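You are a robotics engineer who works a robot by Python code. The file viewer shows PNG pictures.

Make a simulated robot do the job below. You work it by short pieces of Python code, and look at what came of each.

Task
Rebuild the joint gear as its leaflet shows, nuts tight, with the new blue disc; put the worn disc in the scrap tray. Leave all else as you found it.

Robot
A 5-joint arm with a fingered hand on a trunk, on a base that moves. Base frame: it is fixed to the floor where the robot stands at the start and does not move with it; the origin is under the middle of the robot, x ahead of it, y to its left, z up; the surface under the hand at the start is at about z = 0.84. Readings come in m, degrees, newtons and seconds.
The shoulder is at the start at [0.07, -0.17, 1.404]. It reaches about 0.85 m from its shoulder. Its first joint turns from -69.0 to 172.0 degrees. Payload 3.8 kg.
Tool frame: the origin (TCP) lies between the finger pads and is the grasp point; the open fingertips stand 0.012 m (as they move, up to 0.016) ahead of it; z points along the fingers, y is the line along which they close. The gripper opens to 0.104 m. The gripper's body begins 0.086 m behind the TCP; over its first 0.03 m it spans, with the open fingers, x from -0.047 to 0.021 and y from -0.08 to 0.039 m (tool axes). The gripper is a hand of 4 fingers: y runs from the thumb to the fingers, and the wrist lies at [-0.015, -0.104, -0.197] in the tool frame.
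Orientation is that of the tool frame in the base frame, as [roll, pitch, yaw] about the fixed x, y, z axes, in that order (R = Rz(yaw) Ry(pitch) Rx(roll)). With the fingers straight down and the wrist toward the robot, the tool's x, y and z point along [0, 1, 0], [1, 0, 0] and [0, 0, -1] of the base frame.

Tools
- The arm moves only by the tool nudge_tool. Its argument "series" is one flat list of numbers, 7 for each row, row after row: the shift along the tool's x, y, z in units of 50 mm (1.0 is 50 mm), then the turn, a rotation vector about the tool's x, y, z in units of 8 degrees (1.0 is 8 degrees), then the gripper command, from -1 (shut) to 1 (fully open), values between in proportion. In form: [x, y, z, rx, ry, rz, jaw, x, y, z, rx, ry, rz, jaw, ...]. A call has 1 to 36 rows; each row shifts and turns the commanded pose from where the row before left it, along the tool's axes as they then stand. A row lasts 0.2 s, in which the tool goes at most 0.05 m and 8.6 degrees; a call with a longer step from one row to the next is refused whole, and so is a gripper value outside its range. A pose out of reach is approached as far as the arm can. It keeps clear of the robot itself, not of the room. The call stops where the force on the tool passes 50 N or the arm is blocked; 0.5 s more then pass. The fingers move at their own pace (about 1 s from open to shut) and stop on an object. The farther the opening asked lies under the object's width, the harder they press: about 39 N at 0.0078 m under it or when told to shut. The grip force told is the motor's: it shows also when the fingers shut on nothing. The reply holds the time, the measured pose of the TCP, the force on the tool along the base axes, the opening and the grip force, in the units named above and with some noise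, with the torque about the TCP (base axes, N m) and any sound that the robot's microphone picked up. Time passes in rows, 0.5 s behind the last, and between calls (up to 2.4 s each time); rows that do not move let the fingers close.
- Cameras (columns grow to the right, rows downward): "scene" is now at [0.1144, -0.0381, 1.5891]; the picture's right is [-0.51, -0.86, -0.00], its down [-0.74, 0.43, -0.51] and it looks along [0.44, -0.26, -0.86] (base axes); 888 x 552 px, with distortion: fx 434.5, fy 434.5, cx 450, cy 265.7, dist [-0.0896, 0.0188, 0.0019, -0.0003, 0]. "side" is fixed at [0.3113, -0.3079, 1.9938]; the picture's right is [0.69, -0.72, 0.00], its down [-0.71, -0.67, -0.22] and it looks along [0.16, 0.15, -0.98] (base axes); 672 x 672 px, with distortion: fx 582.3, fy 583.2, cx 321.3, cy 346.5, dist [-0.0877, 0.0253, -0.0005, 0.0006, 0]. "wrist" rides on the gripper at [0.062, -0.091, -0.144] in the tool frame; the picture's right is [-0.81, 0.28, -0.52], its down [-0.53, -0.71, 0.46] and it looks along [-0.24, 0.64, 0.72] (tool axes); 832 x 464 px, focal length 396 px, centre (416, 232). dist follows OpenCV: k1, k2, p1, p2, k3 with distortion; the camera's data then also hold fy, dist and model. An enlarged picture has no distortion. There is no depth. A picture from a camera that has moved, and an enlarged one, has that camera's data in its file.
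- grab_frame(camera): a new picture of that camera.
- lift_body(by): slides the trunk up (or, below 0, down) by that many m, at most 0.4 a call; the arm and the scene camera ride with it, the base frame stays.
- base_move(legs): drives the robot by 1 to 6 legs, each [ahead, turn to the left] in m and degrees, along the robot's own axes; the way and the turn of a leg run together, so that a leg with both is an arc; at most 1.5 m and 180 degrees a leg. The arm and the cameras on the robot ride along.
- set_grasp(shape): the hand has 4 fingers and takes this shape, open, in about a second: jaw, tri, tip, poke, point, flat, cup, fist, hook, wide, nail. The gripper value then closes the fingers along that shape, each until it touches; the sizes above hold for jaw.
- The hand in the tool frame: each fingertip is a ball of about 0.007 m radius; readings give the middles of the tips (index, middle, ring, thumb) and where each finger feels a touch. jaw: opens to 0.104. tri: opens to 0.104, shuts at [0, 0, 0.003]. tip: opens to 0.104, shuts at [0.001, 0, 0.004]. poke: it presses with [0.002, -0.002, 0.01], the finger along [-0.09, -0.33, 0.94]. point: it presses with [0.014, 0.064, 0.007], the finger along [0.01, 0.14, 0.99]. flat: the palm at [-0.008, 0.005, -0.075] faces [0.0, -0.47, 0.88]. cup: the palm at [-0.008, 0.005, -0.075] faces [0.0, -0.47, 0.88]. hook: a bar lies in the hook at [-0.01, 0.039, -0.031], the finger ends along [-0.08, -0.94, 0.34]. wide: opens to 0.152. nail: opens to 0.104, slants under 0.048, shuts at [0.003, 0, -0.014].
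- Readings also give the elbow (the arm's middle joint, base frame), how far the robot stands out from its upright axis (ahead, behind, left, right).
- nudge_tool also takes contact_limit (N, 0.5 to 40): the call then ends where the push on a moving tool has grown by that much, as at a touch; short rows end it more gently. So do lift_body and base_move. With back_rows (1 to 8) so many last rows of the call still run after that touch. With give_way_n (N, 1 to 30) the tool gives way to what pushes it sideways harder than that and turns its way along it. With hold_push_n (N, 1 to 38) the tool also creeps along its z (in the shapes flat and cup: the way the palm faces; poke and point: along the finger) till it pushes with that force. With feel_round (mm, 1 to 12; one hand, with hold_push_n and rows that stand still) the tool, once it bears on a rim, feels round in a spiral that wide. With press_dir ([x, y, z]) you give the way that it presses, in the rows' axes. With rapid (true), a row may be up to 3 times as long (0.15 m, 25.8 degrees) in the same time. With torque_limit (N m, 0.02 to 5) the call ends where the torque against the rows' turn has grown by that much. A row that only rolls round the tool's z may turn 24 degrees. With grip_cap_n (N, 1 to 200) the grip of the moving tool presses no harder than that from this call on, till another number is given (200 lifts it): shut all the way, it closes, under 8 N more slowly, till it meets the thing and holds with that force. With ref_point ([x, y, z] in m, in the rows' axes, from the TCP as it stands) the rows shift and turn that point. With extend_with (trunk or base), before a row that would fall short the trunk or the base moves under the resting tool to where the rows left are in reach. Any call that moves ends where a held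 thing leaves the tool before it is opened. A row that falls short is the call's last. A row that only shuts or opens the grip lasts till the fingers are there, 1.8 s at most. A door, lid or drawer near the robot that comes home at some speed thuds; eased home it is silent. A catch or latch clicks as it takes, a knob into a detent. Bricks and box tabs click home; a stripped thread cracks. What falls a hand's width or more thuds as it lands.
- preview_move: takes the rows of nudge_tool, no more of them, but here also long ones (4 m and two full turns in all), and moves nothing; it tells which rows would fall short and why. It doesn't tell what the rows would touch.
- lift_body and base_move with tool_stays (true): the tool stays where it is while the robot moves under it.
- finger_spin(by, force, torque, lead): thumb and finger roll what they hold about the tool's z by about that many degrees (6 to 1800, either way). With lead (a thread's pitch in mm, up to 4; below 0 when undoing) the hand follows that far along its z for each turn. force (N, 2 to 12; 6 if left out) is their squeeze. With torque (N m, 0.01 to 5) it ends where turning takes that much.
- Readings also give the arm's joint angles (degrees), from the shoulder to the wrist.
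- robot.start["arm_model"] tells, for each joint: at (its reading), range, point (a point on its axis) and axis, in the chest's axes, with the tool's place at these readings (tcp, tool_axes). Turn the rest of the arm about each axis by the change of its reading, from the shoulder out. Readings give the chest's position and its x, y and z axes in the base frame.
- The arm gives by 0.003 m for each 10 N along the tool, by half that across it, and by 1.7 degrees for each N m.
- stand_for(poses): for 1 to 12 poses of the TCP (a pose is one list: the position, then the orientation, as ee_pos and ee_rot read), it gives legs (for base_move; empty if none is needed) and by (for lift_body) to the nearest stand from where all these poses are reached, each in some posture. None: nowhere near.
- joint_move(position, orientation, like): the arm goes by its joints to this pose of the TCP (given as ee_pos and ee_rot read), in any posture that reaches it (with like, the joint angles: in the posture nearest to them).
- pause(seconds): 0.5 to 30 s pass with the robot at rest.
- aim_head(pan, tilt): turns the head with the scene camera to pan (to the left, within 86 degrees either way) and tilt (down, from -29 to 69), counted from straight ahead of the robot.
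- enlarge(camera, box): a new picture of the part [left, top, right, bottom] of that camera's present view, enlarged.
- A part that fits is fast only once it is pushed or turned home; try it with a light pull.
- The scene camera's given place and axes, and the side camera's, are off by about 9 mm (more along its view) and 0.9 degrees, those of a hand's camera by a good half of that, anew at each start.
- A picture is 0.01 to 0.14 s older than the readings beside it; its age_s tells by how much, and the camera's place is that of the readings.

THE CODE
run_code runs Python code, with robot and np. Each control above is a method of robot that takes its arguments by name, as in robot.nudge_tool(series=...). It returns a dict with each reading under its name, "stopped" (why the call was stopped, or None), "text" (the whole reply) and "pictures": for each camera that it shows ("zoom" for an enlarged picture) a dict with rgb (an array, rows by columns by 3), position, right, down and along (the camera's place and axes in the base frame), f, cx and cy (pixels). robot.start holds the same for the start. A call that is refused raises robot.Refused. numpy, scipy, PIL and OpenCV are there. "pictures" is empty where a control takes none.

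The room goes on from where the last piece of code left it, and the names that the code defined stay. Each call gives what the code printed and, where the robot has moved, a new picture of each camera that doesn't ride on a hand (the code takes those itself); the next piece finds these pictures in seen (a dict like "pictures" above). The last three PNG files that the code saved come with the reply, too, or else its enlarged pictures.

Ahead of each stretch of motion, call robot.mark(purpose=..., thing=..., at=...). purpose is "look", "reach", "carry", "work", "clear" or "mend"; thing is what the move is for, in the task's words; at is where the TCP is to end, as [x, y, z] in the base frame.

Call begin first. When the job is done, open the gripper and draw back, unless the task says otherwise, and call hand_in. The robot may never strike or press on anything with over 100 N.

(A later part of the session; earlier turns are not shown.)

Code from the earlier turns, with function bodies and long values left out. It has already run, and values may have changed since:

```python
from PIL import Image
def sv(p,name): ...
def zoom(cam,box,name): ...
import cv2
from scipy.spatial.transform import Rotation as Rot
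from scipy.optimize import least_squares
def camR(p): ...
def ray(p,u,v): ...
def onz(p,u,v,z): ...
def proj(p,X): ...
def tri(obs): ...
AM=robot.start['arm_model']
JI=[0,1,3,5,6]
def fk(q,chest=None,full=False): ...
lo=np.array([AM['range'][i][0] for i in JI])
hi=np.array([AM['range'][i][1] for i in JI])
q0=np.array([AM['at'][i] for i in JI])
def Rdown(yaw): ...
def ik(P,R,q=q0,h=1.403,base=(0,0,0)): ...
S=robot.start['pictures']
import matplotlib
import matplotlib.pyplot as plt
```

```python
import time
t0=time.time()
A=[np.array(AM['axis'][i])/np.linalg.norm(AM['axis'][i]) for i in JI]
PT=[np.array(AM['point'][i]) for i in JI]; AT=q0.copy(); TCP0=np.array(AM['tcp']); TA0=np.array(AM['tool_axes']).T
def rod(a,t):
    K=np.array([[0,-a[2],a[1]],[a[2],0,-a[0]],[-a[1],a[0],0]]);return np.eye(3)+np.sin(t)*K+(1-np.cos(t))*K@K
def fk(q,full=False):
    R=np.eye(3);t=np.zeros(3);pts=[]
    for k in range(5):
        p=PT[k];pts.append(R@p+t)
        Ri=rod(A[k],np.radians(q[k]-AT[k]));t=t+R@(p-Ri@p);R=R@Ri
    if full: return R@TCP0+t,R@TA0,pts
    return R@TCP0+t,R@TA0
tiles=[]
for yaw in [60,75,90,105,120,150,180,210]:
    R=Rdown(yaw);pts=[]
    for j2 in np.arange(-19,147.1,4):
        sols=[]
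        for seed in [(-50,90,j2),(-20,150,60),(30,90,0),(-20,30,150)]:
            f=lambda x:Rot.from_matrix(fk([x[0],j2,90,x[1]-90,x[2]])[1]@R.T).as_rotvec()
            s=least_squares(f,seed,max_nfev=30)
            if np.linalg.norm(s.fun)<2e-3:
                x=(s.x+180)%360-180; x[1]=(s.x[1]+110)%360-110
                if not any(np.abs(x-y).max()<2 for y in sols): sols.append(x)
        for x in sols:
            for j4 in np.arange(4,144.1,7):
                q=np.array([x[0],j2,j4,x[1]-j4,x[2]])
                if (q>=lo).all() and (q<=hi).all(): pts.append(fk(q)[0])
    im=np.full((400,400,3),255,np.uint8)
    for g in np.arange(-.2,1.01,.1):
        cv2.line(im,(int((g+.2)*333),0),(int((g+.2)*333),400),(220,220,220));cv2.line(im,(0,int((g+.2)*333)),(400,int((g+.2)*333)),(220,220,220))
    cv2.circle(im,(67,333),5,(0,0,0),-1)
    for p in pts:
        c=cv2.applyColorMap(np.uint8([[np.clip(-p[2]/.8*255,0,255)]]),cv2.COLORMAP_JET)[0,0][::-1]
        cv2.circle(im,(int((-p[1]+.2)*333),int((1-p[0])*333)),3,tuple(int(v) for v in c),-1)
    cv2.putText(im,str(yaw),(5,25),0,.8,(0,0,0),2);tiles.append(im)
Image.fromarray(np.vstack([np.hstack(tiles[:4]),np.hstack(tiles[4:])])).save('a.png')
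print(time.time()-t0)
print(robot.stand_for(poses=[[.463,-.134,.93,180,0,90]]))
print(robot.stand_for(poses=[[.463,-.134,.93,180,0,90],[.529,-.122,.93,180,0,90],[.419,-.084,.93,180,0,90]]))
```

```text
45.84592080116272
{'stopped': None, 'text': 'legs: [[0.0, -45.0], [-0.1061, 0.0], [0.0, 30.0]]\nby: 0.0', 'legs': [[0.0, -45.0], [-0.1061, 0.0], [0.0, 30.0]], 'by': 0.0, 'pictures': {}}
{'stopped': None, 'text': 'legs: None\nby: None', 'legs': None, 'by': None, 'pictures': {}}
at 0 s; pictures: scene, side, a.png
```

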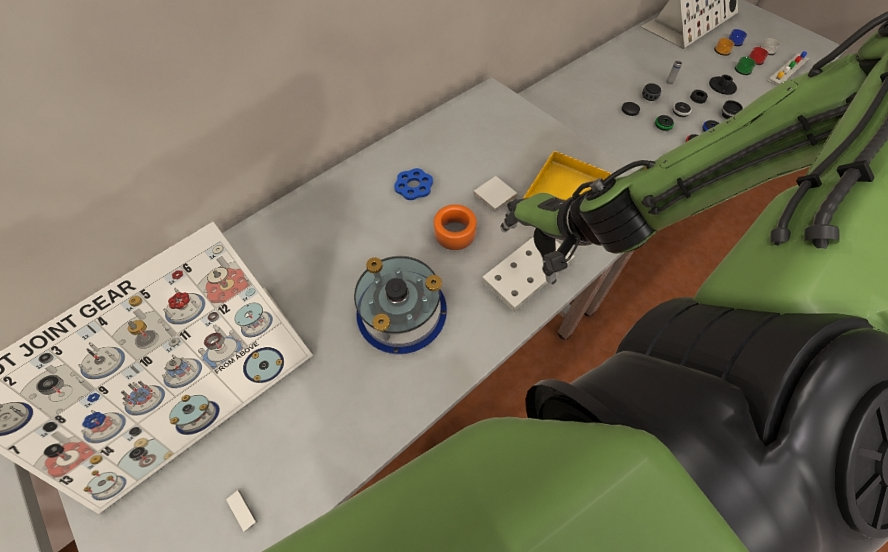

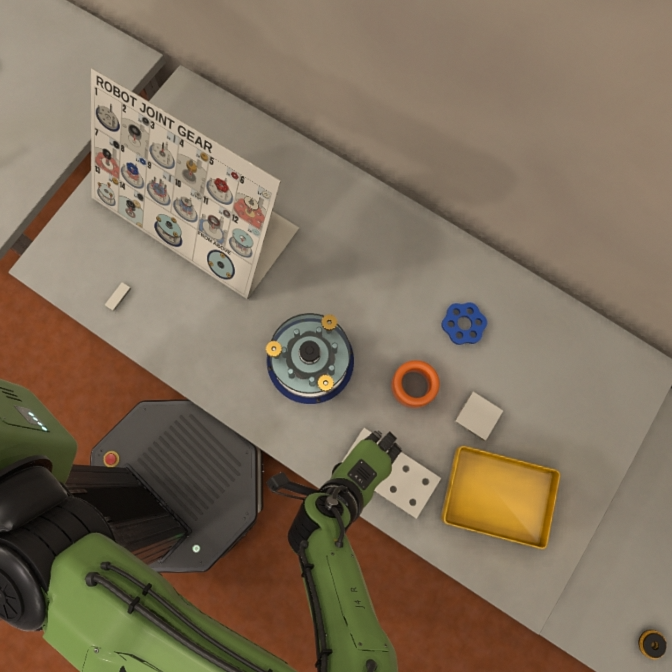

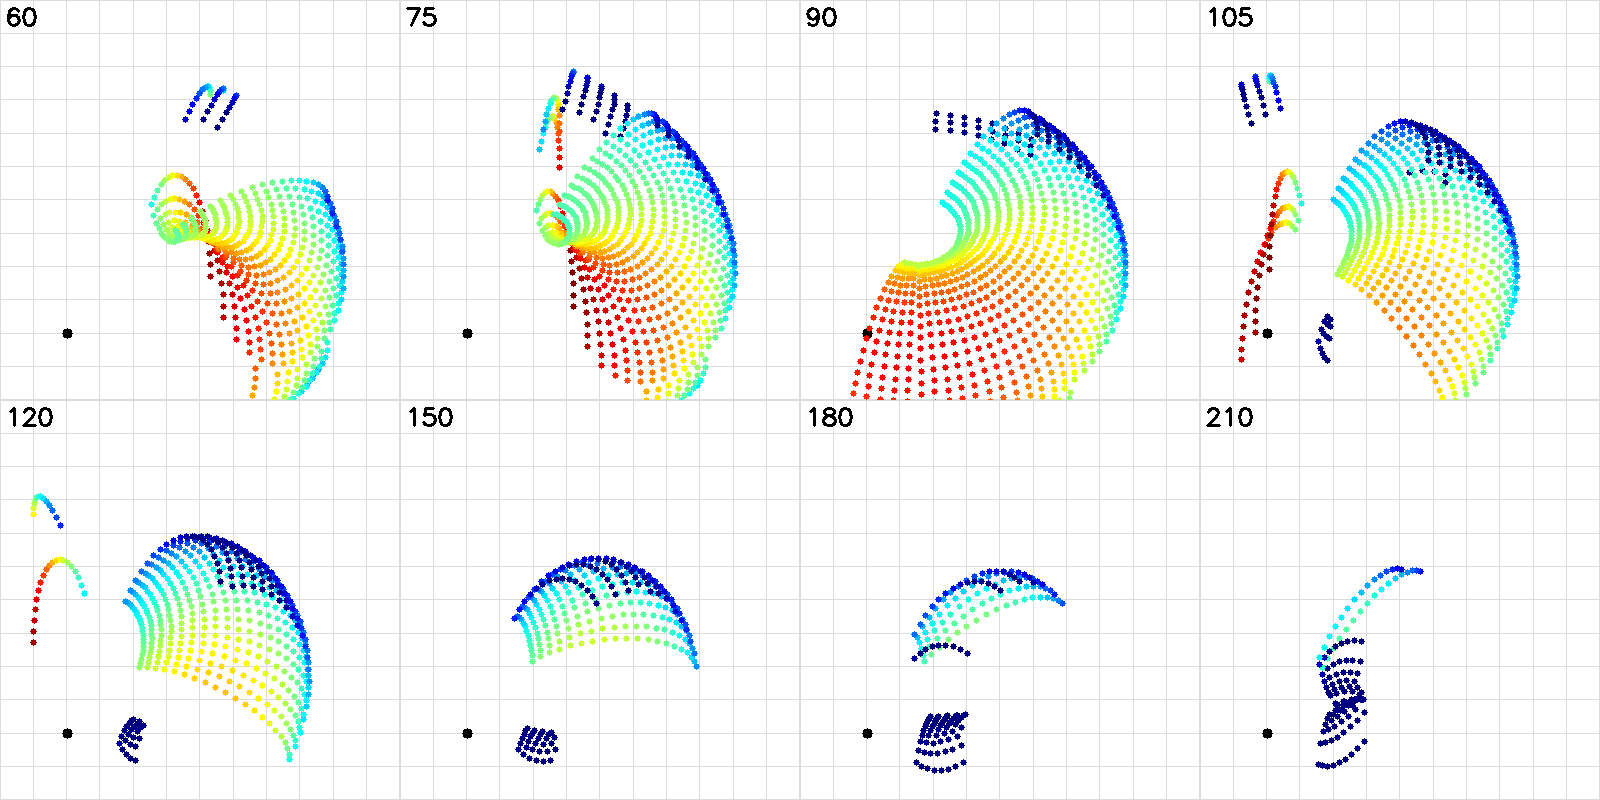

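```python
def pv(rows):
    r=robot.preview_move(series=[float(v) for row in rows for v in row]); print(r['text']); return r
r=pv([[0,0,.6,0,0,0,1]]*5); print(r.keys())
r=pv([[-1,0,0,0,0,0,1]]*7)
r=pv([[-.7,.7,0,0,0,0,1]]*6+[[0,0,1,0,0,0,1]]*3)
r=pv([[0,0,0,0,0,-1,1]]*8)
r=pv([[0,0,0,0,0,1,1]]*8)
for a in [(10,272),(540,635),(180,66),(672,362)]: print(onz(S['side'],*a,.84))
for a in [(140,402),(195,401),(262,455),(260,510),(200,572),(92,450)]: print(onz(S['side'],*a,.25))
```

```text
would fall short: row 1, 2, 3, 4, 5 (row 1: the arm can't take that pose from this posture; short by 0.029 m and 0.0 degrees; the last pose is in reach with the trunk moved by -0.15 m; with extend_with the robot looks for a place from which the rows are in reach)
fingertips at the last pose, as now bent (base frame): [[0.43, -0.326, 0.867], [0.431, -0.343, 0.866], [0.431, -0.36, 0.87], [0.313, -0.332, 0.868]]
dict_keys(['stopped', 'text', 'would fall short', 'fingertips at the last pose, as now bent (base frame)', 'pictures'])
would fall short: row 1, 2, 3, 4, 5, 6, 7 (row 1: the arm can't take that pose from this posture; short by 0.048 m and 0.0 degrees; no clear posture reaches the last pose from here; with extend_with the robot looks for a place from which the rows are in reach)
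fingertips at the last pose, as now bent (base frame): [[0.43, -0.676, 1.017], [0.431, -0.693, 1.016], [0.431, -0.71, 1.02], [0.313, -0.682, 1.018]]
would fall short: row 2, 3, 4, 5, 6, 7, 8, 9 (row 2: the arm can't take that pose from this posture; short by 0.013 m and 0.0 degrees; no clear posture reaches the last pose from here; with extend_with the robot looks for a place from which the rows are in reach)
fingertips at the last pose, as now bent (base frame): [[0.64, -0.536, 0.867], [0.641, -0.553, 0.866], [0.641, -0.57, 0.87], [0.523, -0.542, 0.868]]
would fall short: row 1, 2, 3, 4, 5 (row 1: the arm can't take that pose from this posture; short by 0.002 m and 4.0 degrees; no clear posture reaches the last pose from here; with extend_with the robot looks for a place from which the rows are in reach)
fingertips at the last pose, as now bent (base frame): [[0.392, -0.277, 1.017], [0.407, -0.284, 1.016], [0.423, -0.291, 1.02], [0.346, -0.385, 1.018]]
would fall short: row 1, 4, 5, 6, 7, 8 (row 1: the arm can't take that pose from this posture; short by 0.002 m and 4.0 degrees; no clear posture reaches the last pose from here; it does with the tool turned by [7.0, -13.0, 0.0] degrees about the base axes; with extend_with the robot looks for a place from which the rows are in reach)
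fingertips at the last pose, as now bent (base frame): [[0.402, -0.382, 1.017], [0.388, -0.39, 1.016], [0.372, -0.397, 1.02], [0.346, -0.279, 1.018]]
[0.1568 0.4683 0.84  ]
[ 0.3798 -0.8101  0.84  ]
[0.7579 0.5734 0.84  ]
[ 0.9774 -0.6804  0.84  ]
[0.0913 0.242  0.25  ]
[0.2101 0.1226 0.25  ]
[ 0.2363 -0.137   0.25  ]
[ 0.1194 -0.2441  0.25  ]
[-0.1246 -0.2418  0.25  ]
[-0.1092  0.2417  0.25  ]
at 0 s; pictures: scene, side
```

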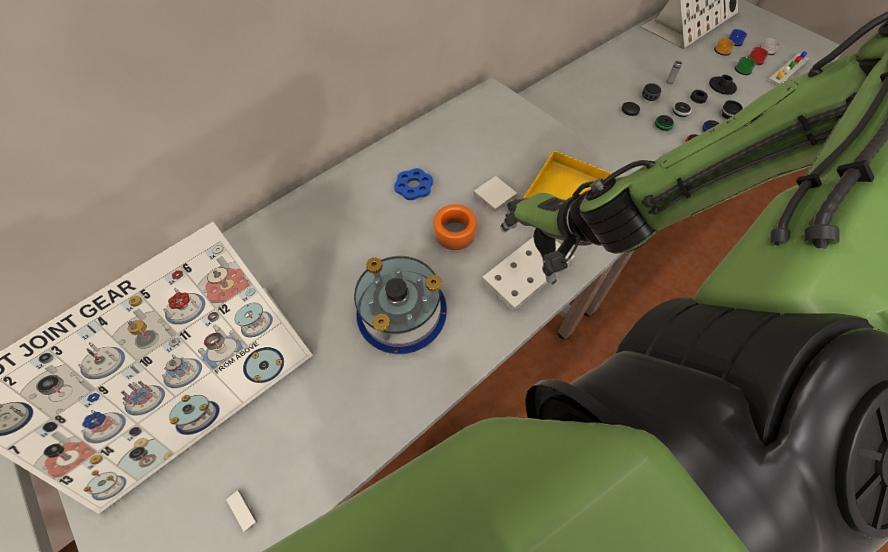

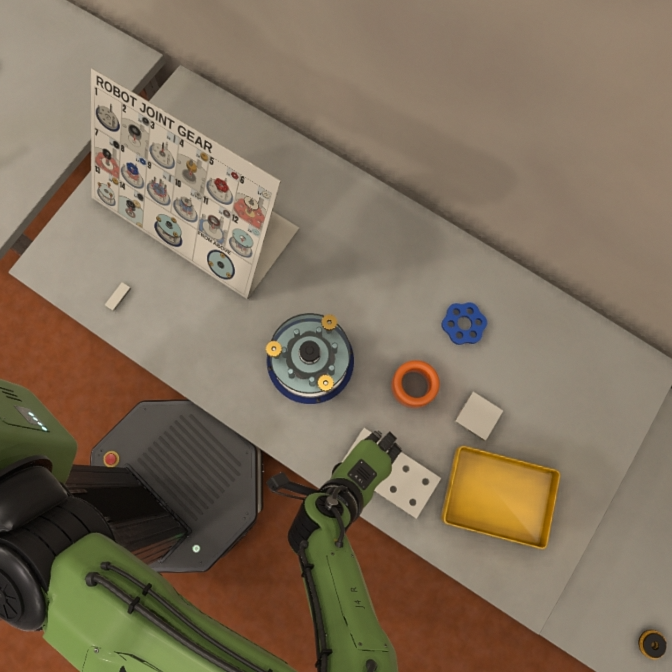

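```python
def pvs(rows):
    r=robot.preview_move(series=[float(v) for row in rows for v in row]); return str(r.get('would fall short'))[:230]
P0=np.array(robot.start['ee_pos']);R0=Rdown(90)
for d in [(0,0,1),(0,0,-1),(1,0,0),(-1,0,0),(0,1,0),(0,-1,0)]:
    for mm in [2,5,10,20,40]:
        v=np.array(d)*mm/50
        print(d,mm,ik(P0+R0@(v*.05),R0)[1],pvs([[*v,0,0,0,1]]))
print(pvs([[0,0,.1,0,0,0,1]]*20))
print(pvs([[0,0,-.1,0,0,0,1]]*20))
```

```text
(0, 0, 1) 2 1.401 None
(0, 0, 1) 5 1.398 row 1 (row 1: the arm can't take that pose from this posture; short by 0.004 m and 0.0 degrees; no clear posture reaches the last pose from here; with extend_with the robot looks for a place from which the rows are in reach)
(0, 0, 1) 10 1.393 row 1 (row 1: the arm can't take that pose from this posture; short by 0.009 m and 0.0 degrees; no clear posture reaches the last pose from here; with extend_with the robot looks for a place from which the rows are in reach)
(0, 0, 1) 20 1.383 row 1 (row 1: the arm can't take that pose from this posture; short by 0.019 m and 0.0 degrees; no clear posture reaches the last pose from here; it does with the tool turned by [15.0, 0.0, 0.0] degrees about the base axes; with e
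(0, 0, 1) 40 1.363 row 1 (row 1: the arm can't take that pose from this posture; short by 0.039 m and 0.0 degrees; no clear posture reaches the last pose from here; with extend_with the robot looks for a place from which the rows are in reach)
(0, 0, -1) 2 1.405 None
(0, 0, -1) 5 1.408 row 1 (row 1: the arm can't take that pose from this posture; short by 0.004 m and 0.0 degrees; no clear posture reaches the last pose from here; with extend_with the robot looks for a place from which the rows are in reach)
(0, 0, -1) 10 1.413 row 1 (row 1: the arm can't take that pose from this posture; short by 0.009 m and 0.0 degrees; no clear posture reaches the last pose from here; with extend_with the robot looks for a place from which the rows are in reach)
(0, 0, -1) 20 1.423 row 1 (row 1: the arm can't take that pose from this posture; short by 0.02 m and 0.0 degrees; no clear posture reaches the last pose from here; it does with the tool turned by [-15.0, 0.0, 0.0] degrees about the base axes; with e
(0, 0, -1) 40 1.443 row 1 (row 1: the arm can't take that pose from this posture; short by 0.04 m and 0.0 degrees; no clear posture reaches the last pose from here; it does with the base -0.1 m ahead and 0.0 to the left; with extend_with the robot lo
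(1, 0, 0) 2 1.402 None
(1, 0, 0) 5 1.4 None
(1, 0, 0) 10 1.396 row 1 (row 1: the arm can't take that pose from this posture; short by 0.008 m and 0.0 degrees; no clear posture reaches the last pose from here; with extend_with the robot looks for a place from which the rows are in reach)
(1, 0, 0) 20 1.389 row 1 (row 1: the arm can't take that pose from this posture; short by 0.018 m and 0.0 degrees; no clear posture reaches the last pose from here; with extend_with the robot looks for a place from which the rows are in reach)
(1, 0, 0) 40 1.373 row 1 (row 1: the arm can't take that pose from this posture; short by 0.038 m and 0.0 degrees; no clear posture reaches the last pose from here; it does with the tool turned by [0.0, -15.0, 0.0] degrees about the base axes; with 
(-1, 0, 0) 2 1.405 None
(-1, 0, 0) 5 1.407 None
(-1, 0, 0) 10 1.41 row 1 (row 1: the arm can't take that pose from this posture; short by 0.008 m and 0.0 degrees; no clear posture reaches the last pose from here; it does with the tool turned by [-11.0, -11.0, 0.0] degrees about the base axes; wit
(-1, 0, 0) 20 1.417 row 1 (row 1: the arm can't take that pose from this posture; short by 0.018 m and 0.0 degrees; no clear posture reaches the last pose from here; with extend_with the robot looks for a place from which the rows are in reach)
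(-1, 0, 0) 40 1.429 row 1 (row 1: the arm can't take that pose from this posture; short by 0.038 m and 0.0 degrees; no clear posture reaches the last pose from here; it does with the tool turned by [-30.0, 0.0, 0.0] degrees about the base axes; with 
(0, 1, 0) 2 1.402 None
(0, 1, 0) 5 1.401 None
(0, 1, 0) 10 1.398 row 1 (row 1: the arm can't take that pose from this posture; short by 0.007 m and 0.0 degrees; no clear posture reaches the last pose from here; with extend_with the robot looks for a place from which the rows are in reach)
(0, 1, 0) 20 1.393 row 1 (row 1: the arm can't take that pose from this posture; short by 0.017 m and 0.0 degrees; no clear posture reaches the last pose from here; with extend_with the robot looks for a place from which the rows are in reach)
(0, 1, 0) 40 1.385 row 1 (row 1: the arm can't take that pose from this posture; short by 0.037 m and 0.0 degrees; no clear posture reaches the last pose from here; it does with the tool turned by [-15.0, 0.0, 0.0] degrees about the base axes; with 
(0, -1, 0) 2 1.404 None
(0, -1, 0) 5 1.406 None
(0, -1, 0) 10 1.409 row 1 (row 1: the arm can't take that pose from this posture; short by 0.007 m and 0.0 degrees; no clear posture reaches the last pose from here; it does with the tool turned by [-11.0, -11.0, 0.0] degrees about the base axes; wit
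(0, -1, 0) 20 1.415 row 1 (row 1: the arm can't take that pose from this posture; short by 0.017 m and 0.0 degrees; no clear posture reaches the last pose from here; with extend_with the robot looks for a place from which the rows are in reach)
(0, -1, 0) 40 1.429 row 1 (row 1: the arm can't take that pose from this posture; short by 0.037 m and 0.0 degrees; no clear posture reaches the last pose from here; with extend_with the robot looks for a place from which the rows are in reach)
row 1, 2, 3, 4, 5, 6, 7, 8, 9, 10, 11, 12, 13, 14, 15, 16, 17, 18, 19, 20 (row 1: the arm can't take that pose from this posture; short by 0.004 m and 0.0 degrees; the last pose is in reach with the trunk moved by -0.1 m; with ext
row 1, 2, 3, 4, 5, 6, 7, 8, 9, 10, 11, 12, 13, 14, 15, 16, 17, 18, 19, 20 (row 1: the arm can't take that pose from this posture; short by 0.004 m and 0.0 degrees; no clear posture reaches the last pose from here; it does with the
at 0 s; pictures: scene, side
```

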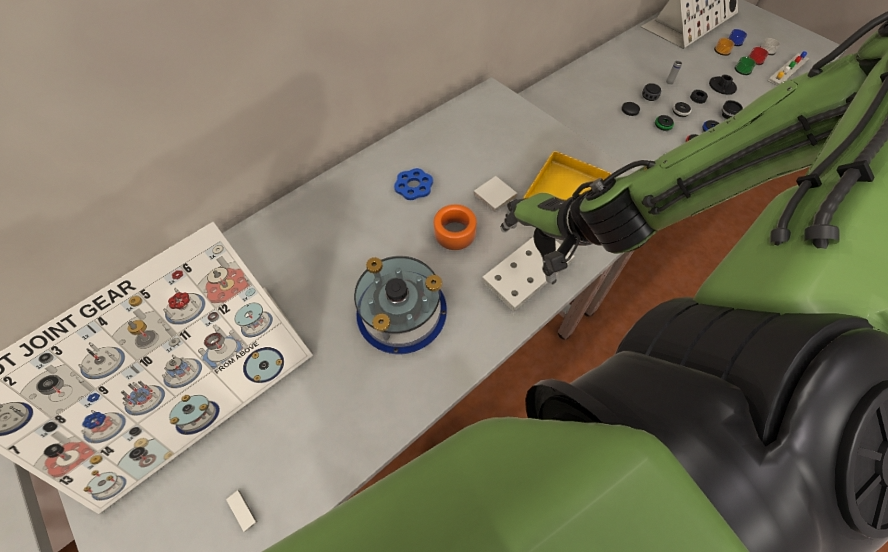

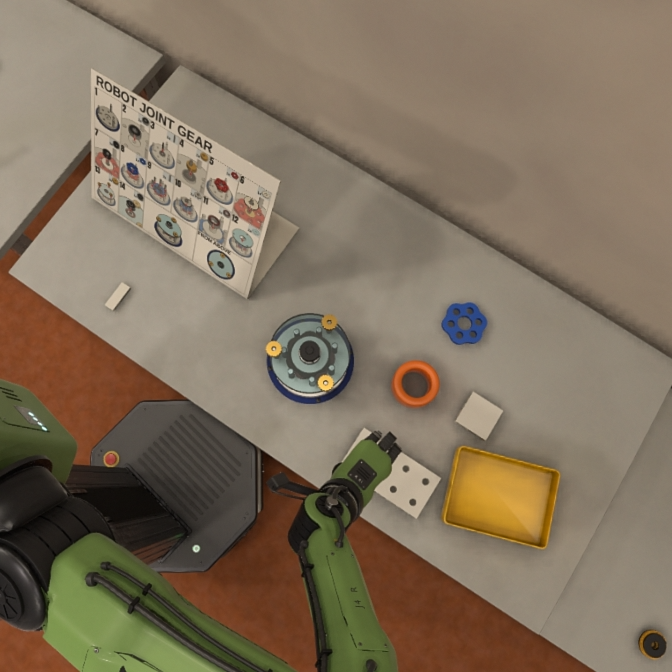

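```python
def ik(P,R,q=q0,h=1.403,base=(0,0,0)):
    Rb=Rot.from_euler('z',base[2],degrees=True).as_matrix()
    Pl=Rb.T@(np.array(P)-[base[0],base[1],0]);Rl=Rb.T@R
    def f(x):
        p,r=fk(x[:5]);E=r@Rl.T
        return np.r_[(p+[0,0,x[5]]-Pl)*1000,150*np.array([E[2,1]-E[1,2],E[0,2]-E[2,0],E[1,0]-E[0,1]])]
    s=least_squares(f,np.r_[np.clip(q,lo+.01,hi-.01),min(h,1.486)],bounds=(np.r_[lo,0.55],np.r_[hi,1.487]),x_scale=[1,1,1,1,1,.005],max_nfev=60)
    return s.x[:5],float(s.x[5]),float(np.linalg.norm(s.fun))
places=[('gear',[.463,-.134,.93]),('nutA',[.529,-.122,.93]),('nutB',[.419,-.084,.93]),('nutC',[.44,-.196,.93]),('disc',[.734,-.308,.85]),('ring',[.566,-.317,.9]),('pad',[.613,-.453,.86]),('tray',[.52,-.56,.87])]
for th in [25,32,40]:
    print('heading',th)
    for nm,P in places:
        s=''
        for ry in [75,90,105,120,135]:
            q,h,e=ik(P,Rdown(ry+th),base=(0,0,th)); m=min((q-lo).min(),(hi-q).min())
            s+=f'  {ry}: h{h:.3f} m{m:3.0f} e{e:3.0f} |'
        print('  ',nm.ljust(5),s)
```

```text
heading 25
   gear    75: h1.300 m  7 e  0 |  90: h1.307 m 11 e  0 |  105: h1.322 m 14 e  0 |  120: h1.329 m 13 e  0 |  135: h1.328 m 12 e  0 |
   nutA    75: h1.311 m  4 e  0 |  90: h1.290 m 13 e  0 |  105: h1.288 m 16 e  0 |  120: h1.286 m 17 e  0 |  135: h1.278 m 17 e  0 |
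   nutB    75: h1.290 m  0 e 12 |  90: h1.270 m  0 e 13 |  105: h1.274 m  2 e  0 |  120: h1.291 m  8 e  0 |  135: h1.299 m 14 e  0 |
   nutC    75: h1.357 m 13 e  0 |  90: h1.377 m 13 e  0 |  105: h1.384 m 11 e  0 |  120: h1.383 m  9 e  0 |  135: h1.377 m  7 e  0 |
   disc    75: h1.157 m  6 e  0 |  90: h1.104 m 13 e  0 |  105: h1.021 m 18 e  0 |  120: h0.938 m 21 e 17 |  135: h0.945 m 21 e 40 |
   ring    75: h1.338 m 11 e  0 |  90: h1.334 m 13 e  0 |  105: h1.323 m 13 e  0 |  120: h1.305 m 12 e  0 |  135: h1.282 m 10 e  0 |
   pad     75: h1.256 m 11 e  0 |  90: h1.230 m 13 e  0 |  105: h1.189 m 13 e  0 |  120: h1.127 m 13 e  0 |  135: h1.014 m 14 e  6 |
   tray    75: h1.296 m 14 e  0 |  90: h1.256 m 13 e  0 |  105: h1.198 m 12 e  0 |  120: h1.071 m  8 e  2 |  135: h1.072 m  7 e 20 |
heading 32
   gear    75: h1.347 m 13 e  0 |  90: h1.369 m 13 e  0 |  105: h1.377 m 11 e  0 |  120: h1.377 m  9 e  0 |  135: h1.372 m  7 e  0 |
   nutA    75: h1.330 m  9 e  0 |  90: h1.337 m 13 e  0 |  105: h1.343 m 14 e  0 |  120: h1.341 m 13 e  0 |  135: h1.333 m 12 e  0 |
   nutB    75: h1.299 m  0 e 12 |  90: h1.315 m  3 e  0 |  105: h1.338 m 10 e  0 |  120: h1.349 m 10 e  0 |  135: h1.351 m  8 e  0 |
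   nutC    75: h1.452 m 18 e  0 |  90: h1.439 m 13 e  0 |  105: h1.430 m  9 e  0 |  120: h1.420 m  6 e  0 |  135: h1.410 m  3 e  0 |
   disc    75: h1.181 m  9 e  0 |  90: h1.141 m 13 e  0 |  105: h1.074 m 16 e  0 |  120: h0.971 m 18 e 11 |  135: h0.975 m 17 e 32 |
   ring    75: h1.382 m 14 e  0 |  90: h1.373 m 13 e  0 |  105: h1.356 m 11 e  0 |  120: h1.334 m  9 e  0 |  135: h1.310 m  7 e  0 |
   pad     75: h1.281 m 13 e  0 |  90: h1.247 m 13 e  0 |  105: h1.198 m 12 e  0 |  120: h1.118 m 11 e  0 |  135: h1.046 m 10 e 13 |
   tray    75: h1.297 m 15 e  0 |  90: h1.240 m 13 e  0 |  105: h1.117 m  4 e  0 |  120: h1.101 m  3 e 18 |  135: h1.099 m  4 e 34 |
heading 40
   gear    75: h1.454 m 18 e  0 |  90: h1.439 m 13 e  0 |  105: h1.430 m  9 e  0 |  120: h1.421 m  6 e  0 |  135: h1.410 m  3 e  0 |
   nutA    75: h1.391 m 13 e  0 |  90: h1.399 m 13 e  0 |  105: h1.397 m 11 e  0 |  120: h1.389 m  9 e  0 |  135: h1.378 m  7 e  0 |
   nutB    75: h1.457 m 23 e  0 |  90: h1.408 m 13 e  0 |  105: h1.404 m  9 e  0 |  120: h1.401 m  6 e  0 |  135: h1.395 m  3 e  0 |
   nutC    75: h1.487 m 15 e 18 |  90: h1.487 m 12 e  4 |  105: h1.470 m  8 e  0 |  120: h1.452 m  4 e  0 |  135: h1.436 m  0 e  1 |
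   disc    75: h1.210 m 11 e  0 |  90: h1.169 m 13 e  0 |  105: h1.094 m 14 e  0 |  120: h1.009 m 15 e 14 |  135: h1.012 m 13 e 34 |
   ring    75: h1.427 m 16 e  0 |  90: h1.407 m 13 e  0 |  105: h1.382 m 10 e  0 |  120: h1.354 m  7 e  0 |  135: h1.327 m  3 e  0 |
   pad     75: h1.292 m 14 e  0 |  90: h1.244 m 13 e  0 |  105: h1.171 m 11 e  0 |  120: h1.080 m  4 e 10 |  135: h1.079 m  5 e 27 |
   tray    75: h1.254 m 10 e  0 |  90: h1.179 m  0 e  8 |  105: h1.161 m  0 e 25 |  120: h1.142 m  0 e 40 |  135: h1.124 m  0 e 52 |
at 0 s; pictures: none, as the robot has not moved
```

```python
import pickle
V={}
def keep(name,cam,box,save=None):
    p=robot.enlarge(camera=cam,box=[int(b) for b in box])['pictures']['zoom']; p=dict(p); p['cam']=cam; V[name]=p
    if save: sv(p,save)
    return p
keep('s0_gear','side',[255,300,367,412]); keep('s0_disc','side',[408,268,520,380]); keep('s0_ring','side',[385,345,505,465]); keep('s0_rack','side',[335,415,447,527])
keep('c0_gear','scene',[340,240,460,360]); keep('c0_disc','scene',[380,150,528,242]); keep('c0_rack','scene',[450,190,610,315]);keep('c0_ring','scene',[400,170,548,262])
keep('w0_gear','wrist',[0,15,290,275]); keep('w0_disc','wrist',[330,80,500,250]); keep('w0_rack','wrist',[280,280,500,455]); keep('w0_knob','wrist',[90,20,250,170])
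for i in range(4):
    p=robot.grab_frame(camera='wrist')['pictures']['wrist']; print(p['position'],p['along'],p['right'])
print(V['w0_gear']['position'],V['w0_gear']['along'])
sv(V['w0_rack'],'a.png');sv(V['c0_rack'],'b.png');sv(V['s0_rack'],'c.png')
```

```text
[ 0.281  -0.2708  1.1616] [ 0.645  -0.2432 -0.7244] [ 0.275  -0.8106  0.517 ]
[ 0.281  -0.2708  1.1616] [ 0.645  -0.2432 -0.7244] [ 0.275  -0.8106  0.517 ]
[ 0.281  -0.2708  1.1616] [ 0.645  -0.2432 -0.7244] [ 0.275  -0.8106  0.517 ]
[ 0.281  -0.2708  1.1616] [ 0.645  -0.2432 -0.7244] [ 0.275  -0.8106  0.517 ]
[ 0.281  -0.2708  1.1616] [ 0.645  -0.2432 -0.7244]
at 0 s; pictures: a.png, b.png, c.png
```

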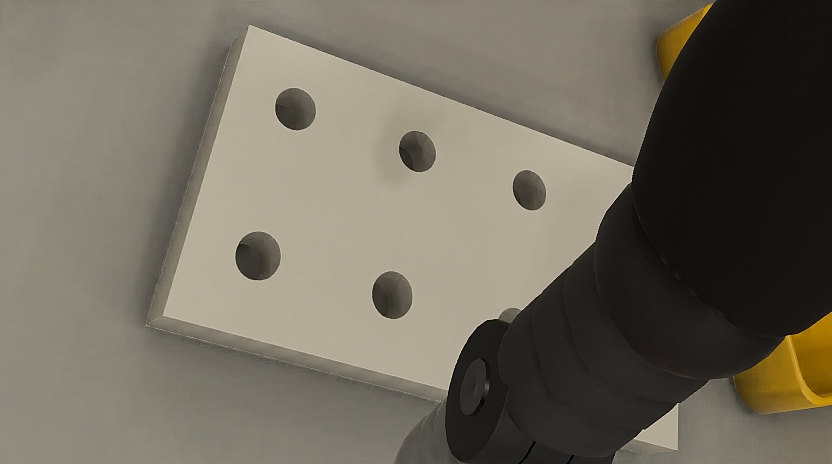

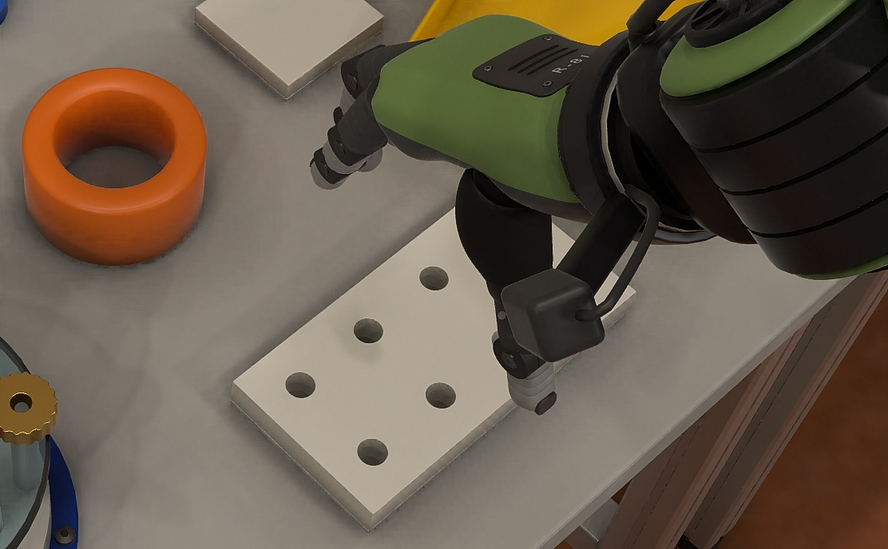

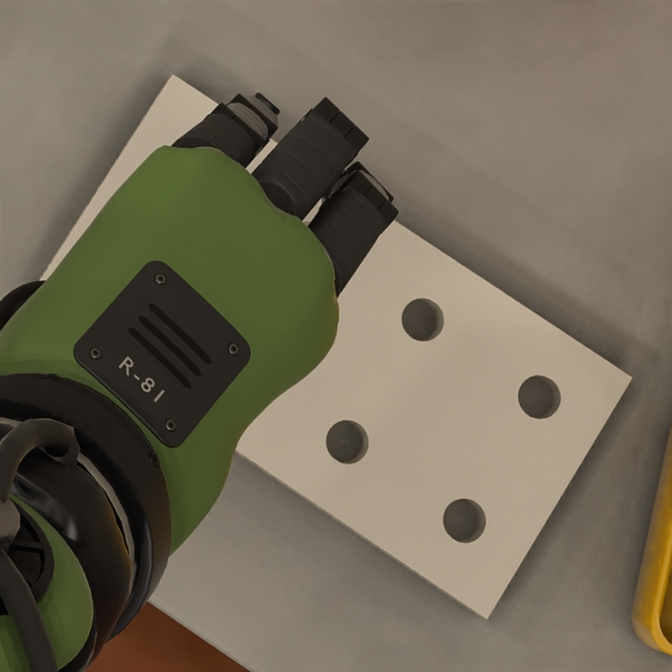

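```python
LOG=[]
def show(r):
    global last
    last=r; LOG.append({k:v for k,v in r.items() if k!='pictures'})
    print(r['text'])
robot.mark(purpose='reach',thing='pulley of the joint gear',at=[0.488,-0.102,1.019])
r=robot.base_move(legs=[[0,30]]); show(r)
print(r['pictures'].keys())
w=robot.grab_frame(camera='wrist')['pictures']['wrist']; w=dict(w);w['cam']='wrist';V['w1']=w; sv(w,'a.png')
```

```text
clock: 2.1
ee_pos: [0.4884, -0.1015, 1.0188]
ee_rot: [-180.0, 0.0, 120.0]
wrist_force: [0.5, 0.5, 0.8]
moment: [-0.01, -0.04, 0.01]
finger_gap: 0.1036
grasp_force: 0.0
shape: jaw
fingertips: [[0.0055, 0.0583, 0.0034], [-0.0109, 0.0586, 0.0053], [-0.0279, 0.0587, -0.0003], [-0.0004, -0.0586, 0.0024]]
joint angles: [-53.0, 104.0, 0.0, 129.3, 0.0, -39.3, 104.0]
elbow: [0.3833, -0.3579, 1.4309]
trunk travel left (down, up): [-0.856, 0.084]
robot x, y, heading: [0.0024, -0.0017, 30.2]
stands out: [0.447, 0.272, 0.309, 0.575]
chest position: [-0.0001, 0.0, 1.4031]
chest axes: [[0.8658, 0.5005, 0.0002], [-0.5005, 0.8658, 0.0004], [0.0, -0.0005, 1.0]]
head pan, tilt: [-30.4, 59.1]
dict_keys([])
at 2 s; pictures: scene, side, a.png
```

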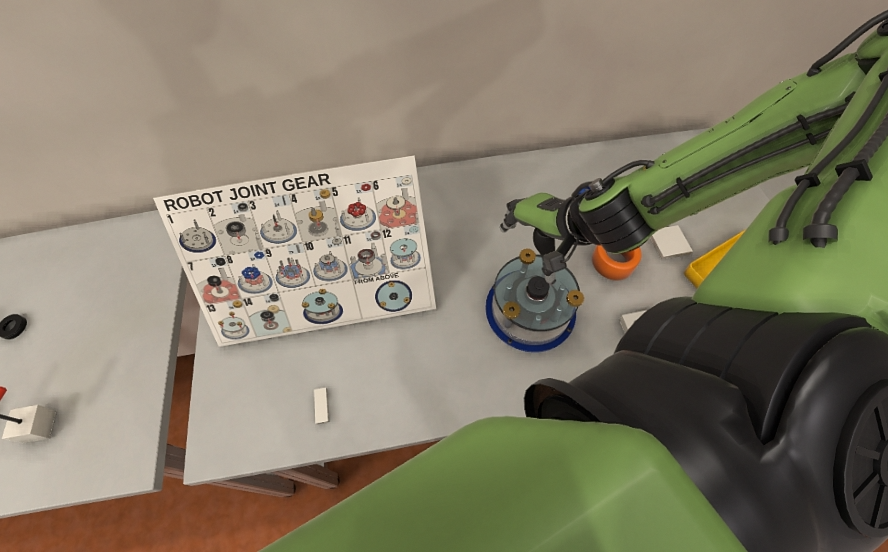

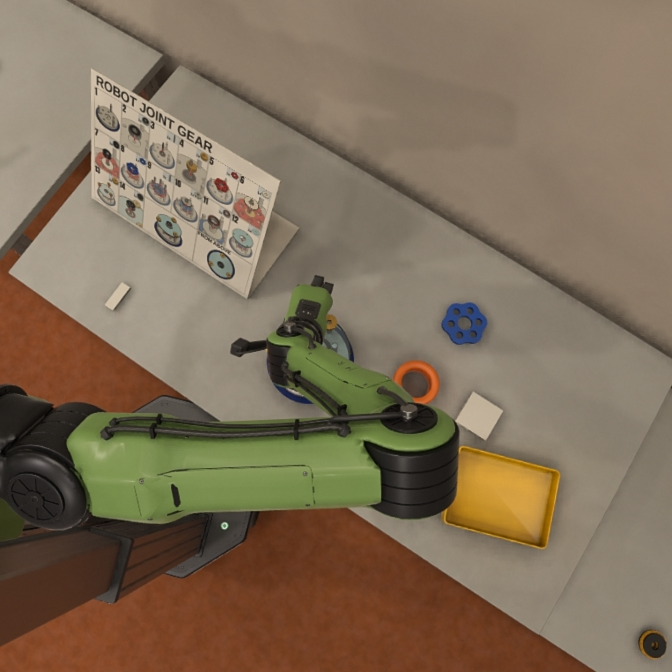

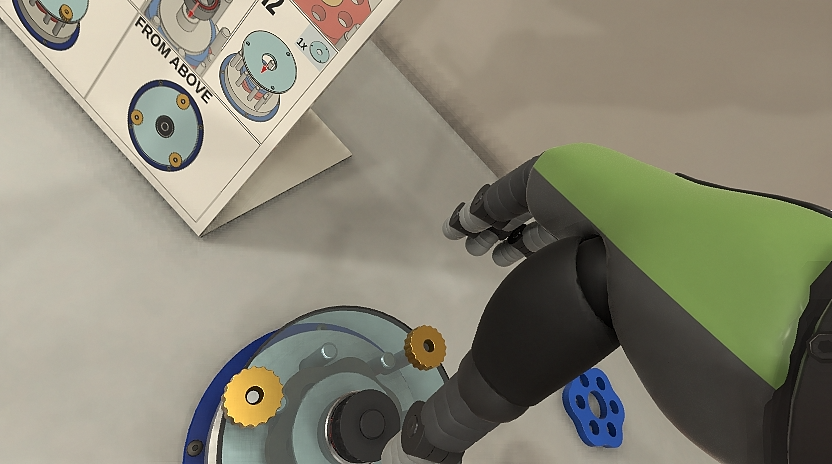

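```python
keep('w1_gear','wrist',[170,295,470,464],'a.png'); keep('w1_disc','wrist',[520,360,690,455],'b.png'); keep('c1_gear','scene',[470,240,600,360],'c.png')
keep('w1_tips','wrist',[410,180,570,280]); keep('w1_leaf','wrist',[60,20,380,250])
keep('s1_rack','side',[335,415,447,527]);
for k in ['w1_gear','c1_gear']: print({a:b for a,b in V[k].items() if a!='rgb'})
```

```text
{'position': array([ 0.3781, -0.0952,  1.1617]), 'right': array([ 0.6434, -0.5633,  0.5183]), 'down': array([-0.3513, -0.8189, -0.4539]), 'along': array([ 0.6801,  0.11  , -0.7248]), 'f': 1087.6, 'cx': 679.6, 'cy': -173.0, 'age_s': 0.135, 'cam': 'wrist'}
{'position': array([0.118 , 0.0239, 1.5889]), 'right': array([-0.0059, -1.    , -0.0005]), 'down': array([-0.8579,  0.0053, -0.5138]), 'along': array([ 0.5138, -0.0026, -0.8579]), 'f': 1962.2, 'cx': 55.1, 'cy': 117.8, 'age_s': 0.119, 'cam': 'scene'}
at 2 s; pictures: a.png, b.png, c.png
```

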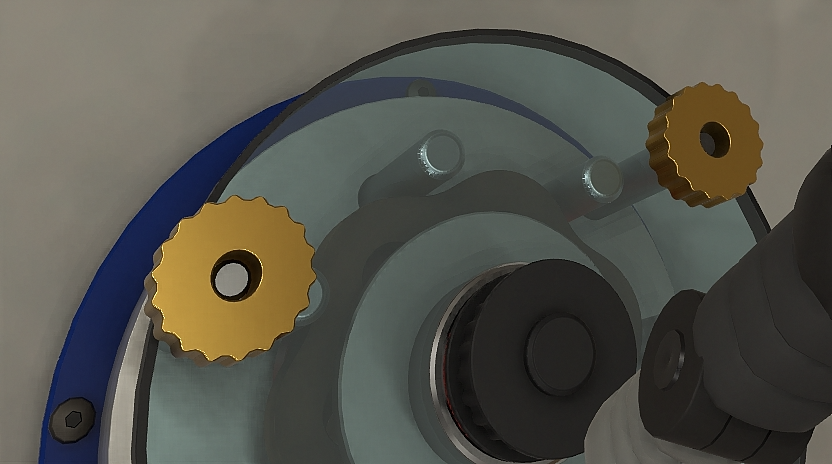

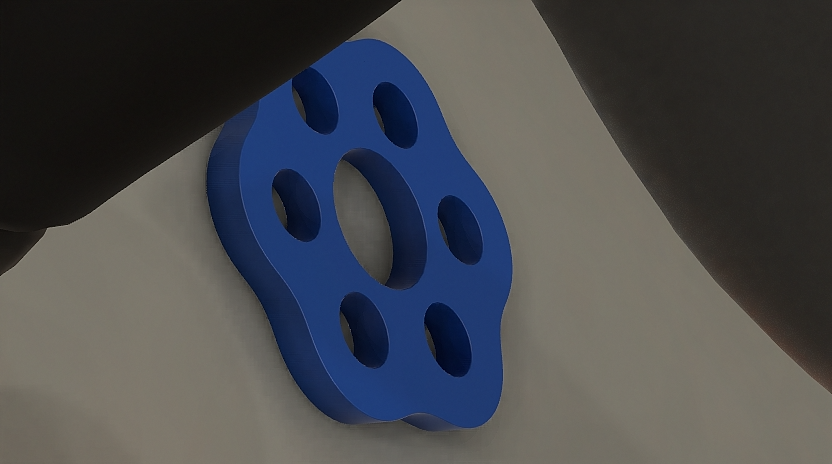

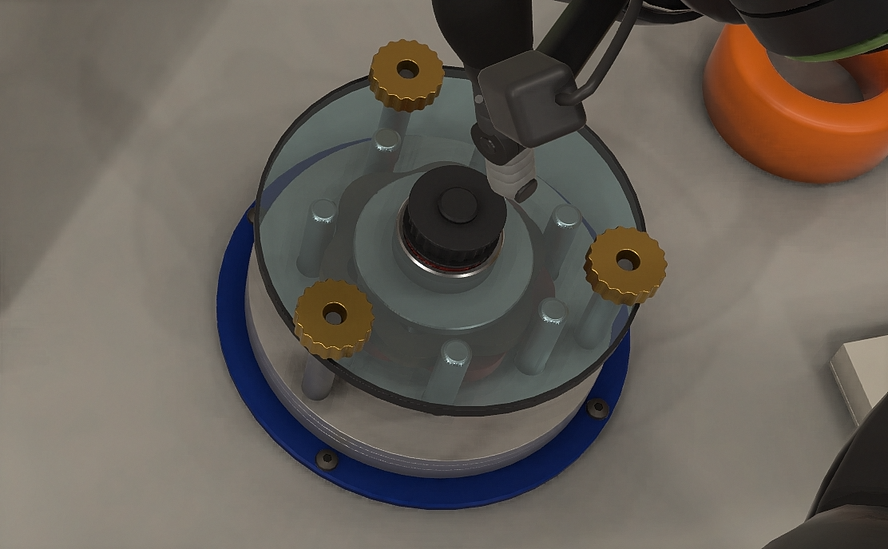

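```python
sv(V['s0_disc'],'a.png');sv(V['c0_disc'],'b.png');sv(V['w1_tips'],'c.png')
```

```text
at 2 s; pictures: a.png, b.png, c.png
```

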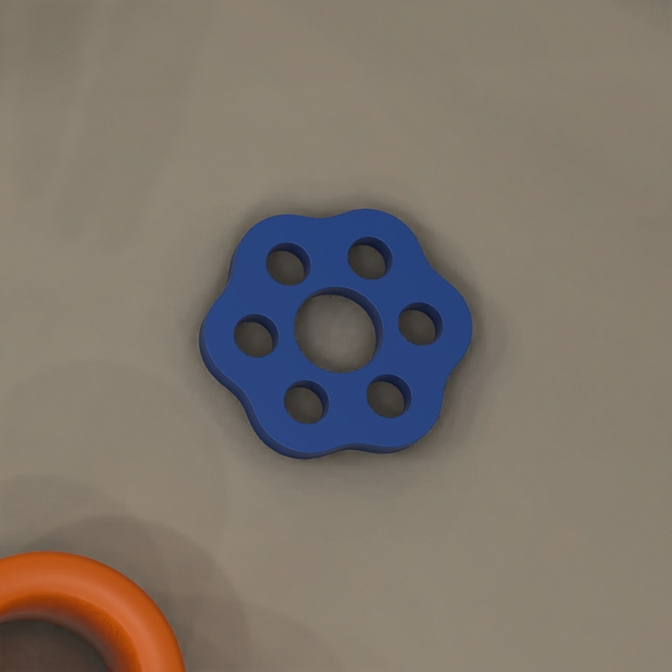

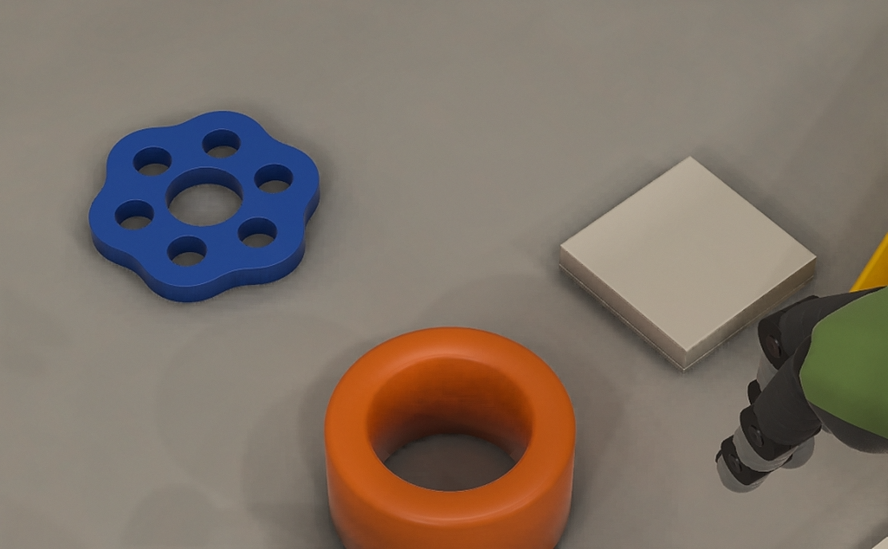

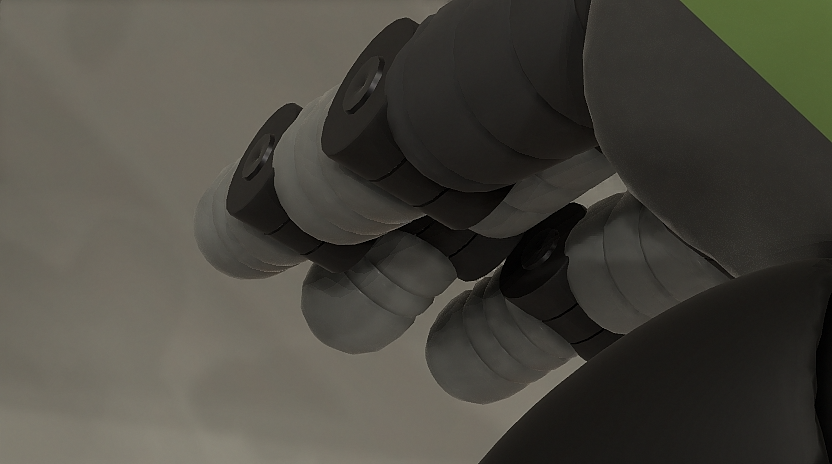

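```python
OBS={} # point -> list (view,u,v)
def ob(pt,*a):
    for v,u,w in a: OBS.setdefault(pt,[]).append((v,u,w))
ob('nutA',('s0_gear',446,131),('c0_gear',327,109),('w0_knob',521.5,63),('w1_gear',715,139),('c1_gear',408,68))
ob('nutB',('s0_gear',113,291),('c0_gear',359,371),('w0_gear',31,103),('w1_gear',237,275),('c1_gear',335,313))
ob('nutC',('s0_gear',424,494),('c0_gear',598,190),('w0_gear',405,268),('c1_gear',628,260))
ob('shaft',('s0_gear',327,300),('c0_gear',427,214),('w0_knob',383,203),('w1_gear',562,353),('c1_gear',459,204))
ob('scrW',('s0_gear',91,408),('c0_gear',426,501),('w0_gear',35,309),('w1_gear',73,418),('c1_gear',327,459))
ob('scrS',('s0_gear',380,598),('c0_gear',644,328),('w0_gear',350,424),('c1_gear',598,407))
ob('dc',('s0_disc',338,330),('c0_disc',204.5,197),('w0_disc',430,103),('w1_disc',380,219))
ob('r1',('w0_rack',295.5,108.5),('c0_rack',300.5,385))
ob('r2',('w0_rack',417.5,151),('c0_rack',368.5,330.5))
ob('r3',('w0_rack',529.5,190),('c0_rack',433.5,278),('s0_rack',422,319))
ob('r5',('w0_rack',258,256),('c0_rack',372.5,452))
ob('r6',('w0_rack',392.5,295),('c0_rack',440.5,395.5))
ob('rc',('w0_rack',249,25),('c0_rack',232,382),('s0_rack',173,74))
# disc holes: match by geometry
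hs={'s0_disc':[(288,263.5),(370,258),(420.5,324),(389,396),(306.5,402),(256,335.5)],
    'c0_disc':[(152.5,161.5),(221.5,143),(273.5,178.5),(257.5,232.5),(186.5,251),(134.5,214.5)],
    'w0_disc':[(387,64),(431,65),(471,104),(472,142),(430,143),(386,103)],
    'w1_disc':[(395,115),(460,230),(448,339),(364,330),(296,205)]}
for v,l in hs.items():
    c=[o for o in OBS['dc'] if o[0]==v][0]; C=onz(V[v],c[1],c[2],.85)
    for u,w in l:
        d=onz(V[v],u,w,.85)-C; a=np.degrees(np.arctan2(d[1],d[0])); k=int(round((a-17)/60))%6
        print(v,round(a,1),round(np.linalg.norm(d),4),k); ob(f'dh{k}',(v,u,w))
CORR={c:np.zeros(6) for c in ['side','scene','wrist']}
def cor(p,c=None,extra=None):
    cam=p.get('cam'); c=CORR[cam] if c is None else c
    R=camR(p); u,_,vt=np.linalg.svd(R); R=u@vt
    pos=np.array(p['position'])+R@c[:3]; R=R@Rot.from_rotvec(c[3:]).as_matrix()
    if extra is not None: pos=pos+extra[:3]; R=Rot.from_rotvec(extra[3:]).as_matrix()@R
    q=dict(p); q['position']=pos;q['right'],q['down'],q['along']=R[:,0],R[:,1],R[:,2]; return q
PTS={}
TOOLOBS=[] # (view,u,v,world point,sigma px)
def BA(cons=None,verbose=True):
    names=list(OBS); 
    X0=[PTS[n] if n in PTS else tri([(cor(V[v]),u,w) for v,u,w in OBS[n]])[0] for n in names]
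    grp=sorted({v.split('_')[0] for n in names for v,_,_ in OBS[n] if V[v]['cam']!='side'})
    cams=['side','scene','wrist']
    sig={'side':np.r_[.006,.006,.012,[.010]*3],'scene':np.r_[.006,.006,.012,[.010]*3],'wrist':np.r_[.003,.003,.005,[.005]*3]}
    views=sorted({v for n in names for v,_,_ in OBS[n]}|{t[0] for t in TOOLOBS})
    def un(x):
        C={c:x[6*i:6*i+6] for i,c in enumerate(cams)}; E={g:x[18+6*i:24+6*i] for i,g in enumerate(grp)}
        return C,E,dict(zip(names,x[18+6*len(grp):].reshape(-1,3)))
    def f(x,det=False):
        C,E,X=un(x); Pv={v:cor(V[v],C[V[v]['cam']],E.get(v.split('_')[0])) for v in views}; res=[];dd={}
        for n in names:
            for v,u,w in OBS[n]:
                e=proj(Pv[v],X[n])[0]-[u,w]; res+=list(e/1.0); dd[(n,v)]=e
        for v,u,w,W,s in TOOLOBS: 
            e=proj(cor(V[v],C[V[v]['cam']]),W)[0]-[u,w]; res+=list(e/s); dd[('tool',v,u)]=e
        for c in cams: res+=list(C[c]/sig[c])
        for g in grp: res+=list(E[g]/np.r_[[.0003]*3,[.001]*3])
        if cons: res+=list(cons(X))
        return dd if det else np.array(res)
    x0=np.r_[np.concatenate([CORR[c] for c in cams]),np.zeros(6*len(grp)),np.ravel(X0)]
    s=least_squares(f,x0,x_scale=.001,loss='soft_l1',f_scale=2.)
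    C,E,X=un(s.x); CORR.update(C); PTS.update(X)
    cov=np.linalg.inv(s.jac.T@s.jac); sd=np.sqrt(np.diag(cov)); Cs,_,Xs=un(sd)
    if verbose:
        print('cost',s.cost)
        for c in cams: print(c,C[c][:3]*1000,np.degrees(C[c][3:]),'sd',(Cs[c][:3]*1000).round(1),np.degrees(Cs[c][3:]).round(2))
        for n in names: print(n,X[n],(Xs[n]*1000).round(1))
        print({k:e.round(1) for k,e in f(s.x,True).items() if np.abs(e).max()>2})
    return E
def cons(X):
    r=[(X['nutA'][2]-X['nutB'][2])/.0002,(X['nutA'][2]-X['nutC'][2])/.0002,(X['scrW'][2]-X['scrS'][2])/.0002]
    r+=[(X[k][2]-X['r1'][2])/.0001 for k in ['r2','r3','r5','r6','rc']]+[(X[f'dh{k}'][2]-X['dc'][2])/.0001 for k in range(6)]
    r+=list(((X['nutA']+X['nutB']+X['nutC'])/3-X['shaft'])[:2]/.0003)
    return r
E=BA(cons)
w=V['w1_tips'];Pt=np.array(last['ee_pos']);Rt=Rot.from_euler('xyz',last['ee_rot'],degrees=True).as_matrix()
for t in last['fingertips']: print(proj(w,Pt+Rt@np.array(t)),proj(cor(w),Pt+Rt@np.array(t)))
```

```text
s0_disc 77.5 0.0287 1
s0_disc 17.7 0.0287 0
s0_disc -42.2 0.0286 5
s0_disc -101.7 0.0285 4
s0_disc -162.0 0.0283 3
s0_disc 137.5 0.0284 2
c0_disc 18.8 0.0275 0
c0_disc -41.4 0.028 5
c0_disc -100.6 0.0276 4
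c0_disc -160.7 0.0272 3
c0_disc 137.8 0.0273 2
c0_disc 78.1 0.0276 1
w0_disc 80.4 0.0279 1
w0_disc 17.2 0.0282 0
w0_disc -42.4 0.028 5
w0_disc -100.8 0.0279 4
w0_disc -161.6 0.0276 3
w0_disc 138.8 0.0284 2
w1_disc 17.9 0.0289 0
w1_disc -41.6 0.0295 5
w1_disc -99.9 0.0288 4
w1_disc -162.1 0.0283 3
w1_disc 137.4 0.0291 2
cost 20.64861042386974
side [ 6.8725 -0.8819 -0.0685] [0.2143 0.1816 0.3188] sd [4.5 3.9 7.3] [0.2  0.22 0.29]
scene [ -2.4297   0.1779 -18.3673] [0.479  0.1619 1.1506] sd [2.  3.1 4.1] [0.17 0.21 0.26]
wrist [-6.0168 -3.9567  0.3195] [ 0.392  -0.4261  0.8887] sd [2.8 2.4 4.4] [0.19 0.19 0.23]
nutA [ 0.5418 -0.1246  0.9255] [4.8 3.  5.4]
nutB [ 0.4319 -0.0839  0.9254] [3.8 2.4 5.4]
nutC [ 0.4517 -0.1992  0.9255] [4.1 2.9 5.4]
shaft [ 0.4752 -0.1359  0.9304] [4.2 2.7 5.4]
scrW [ 0.4075 -0.088   0.8381] [3.7 2.3 6.1]
scrS [ 0.4271 -0.2033  0.8381] [4.  2.9 6.1]
dc [ 0.749  -0.3147  0.8414] [7.  4.7 6. ]
r1 [ 0.4295 -0.3322  0.8514] [4.2 3.7 5.9]
r2 [ 0.437  -0.3761  0.8514] [4.3 4.  5.9]
r3 [ 0.4444 -0.4196  0.8514] [4.5 4.4 5.9]
r5 [ 0.3836 -0.34    0.8514] [3.8 3.6 5.9]
r6 [ 0.3911 -0.3838  0.8514] [4.  4.  5.9]
rc [ 0.4474 -0.3068  0.8514] [4.3 3.6 5.9]
dh1 [ 0.7555 -0.2865  0.8414] [7.1 4.6 6. ]
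dh0 [ 0.7767 -0.306   0.8414] [7.3 4.8 6. ]
dh5 [ 0.7705 -0.3342  0.8414] [7.3 4.9 6. ]
dh4 [ 0.7431 -0.3427  0.8414] [7.  4.8 6. ]
dh3 [ 0.7218 -0.3233  0.8414] [6.8 4.6 6. ]
dh2 [ 0.728  -0.2952  0.8414] [6.8 4.5 6. ]
{}
[[160.0254 141.7774]] [[224.1224 185.5759]]
[[260.2112 222.0407]] [[324.5929 263.6027]]
[[398.076  275.4395]] [[463.8717 315.0095]]
[[-142.4863 1204.3062]] [[ -35.7113 1275.6731]]
at 2 s; pictures: none, as the robot has not moved
```

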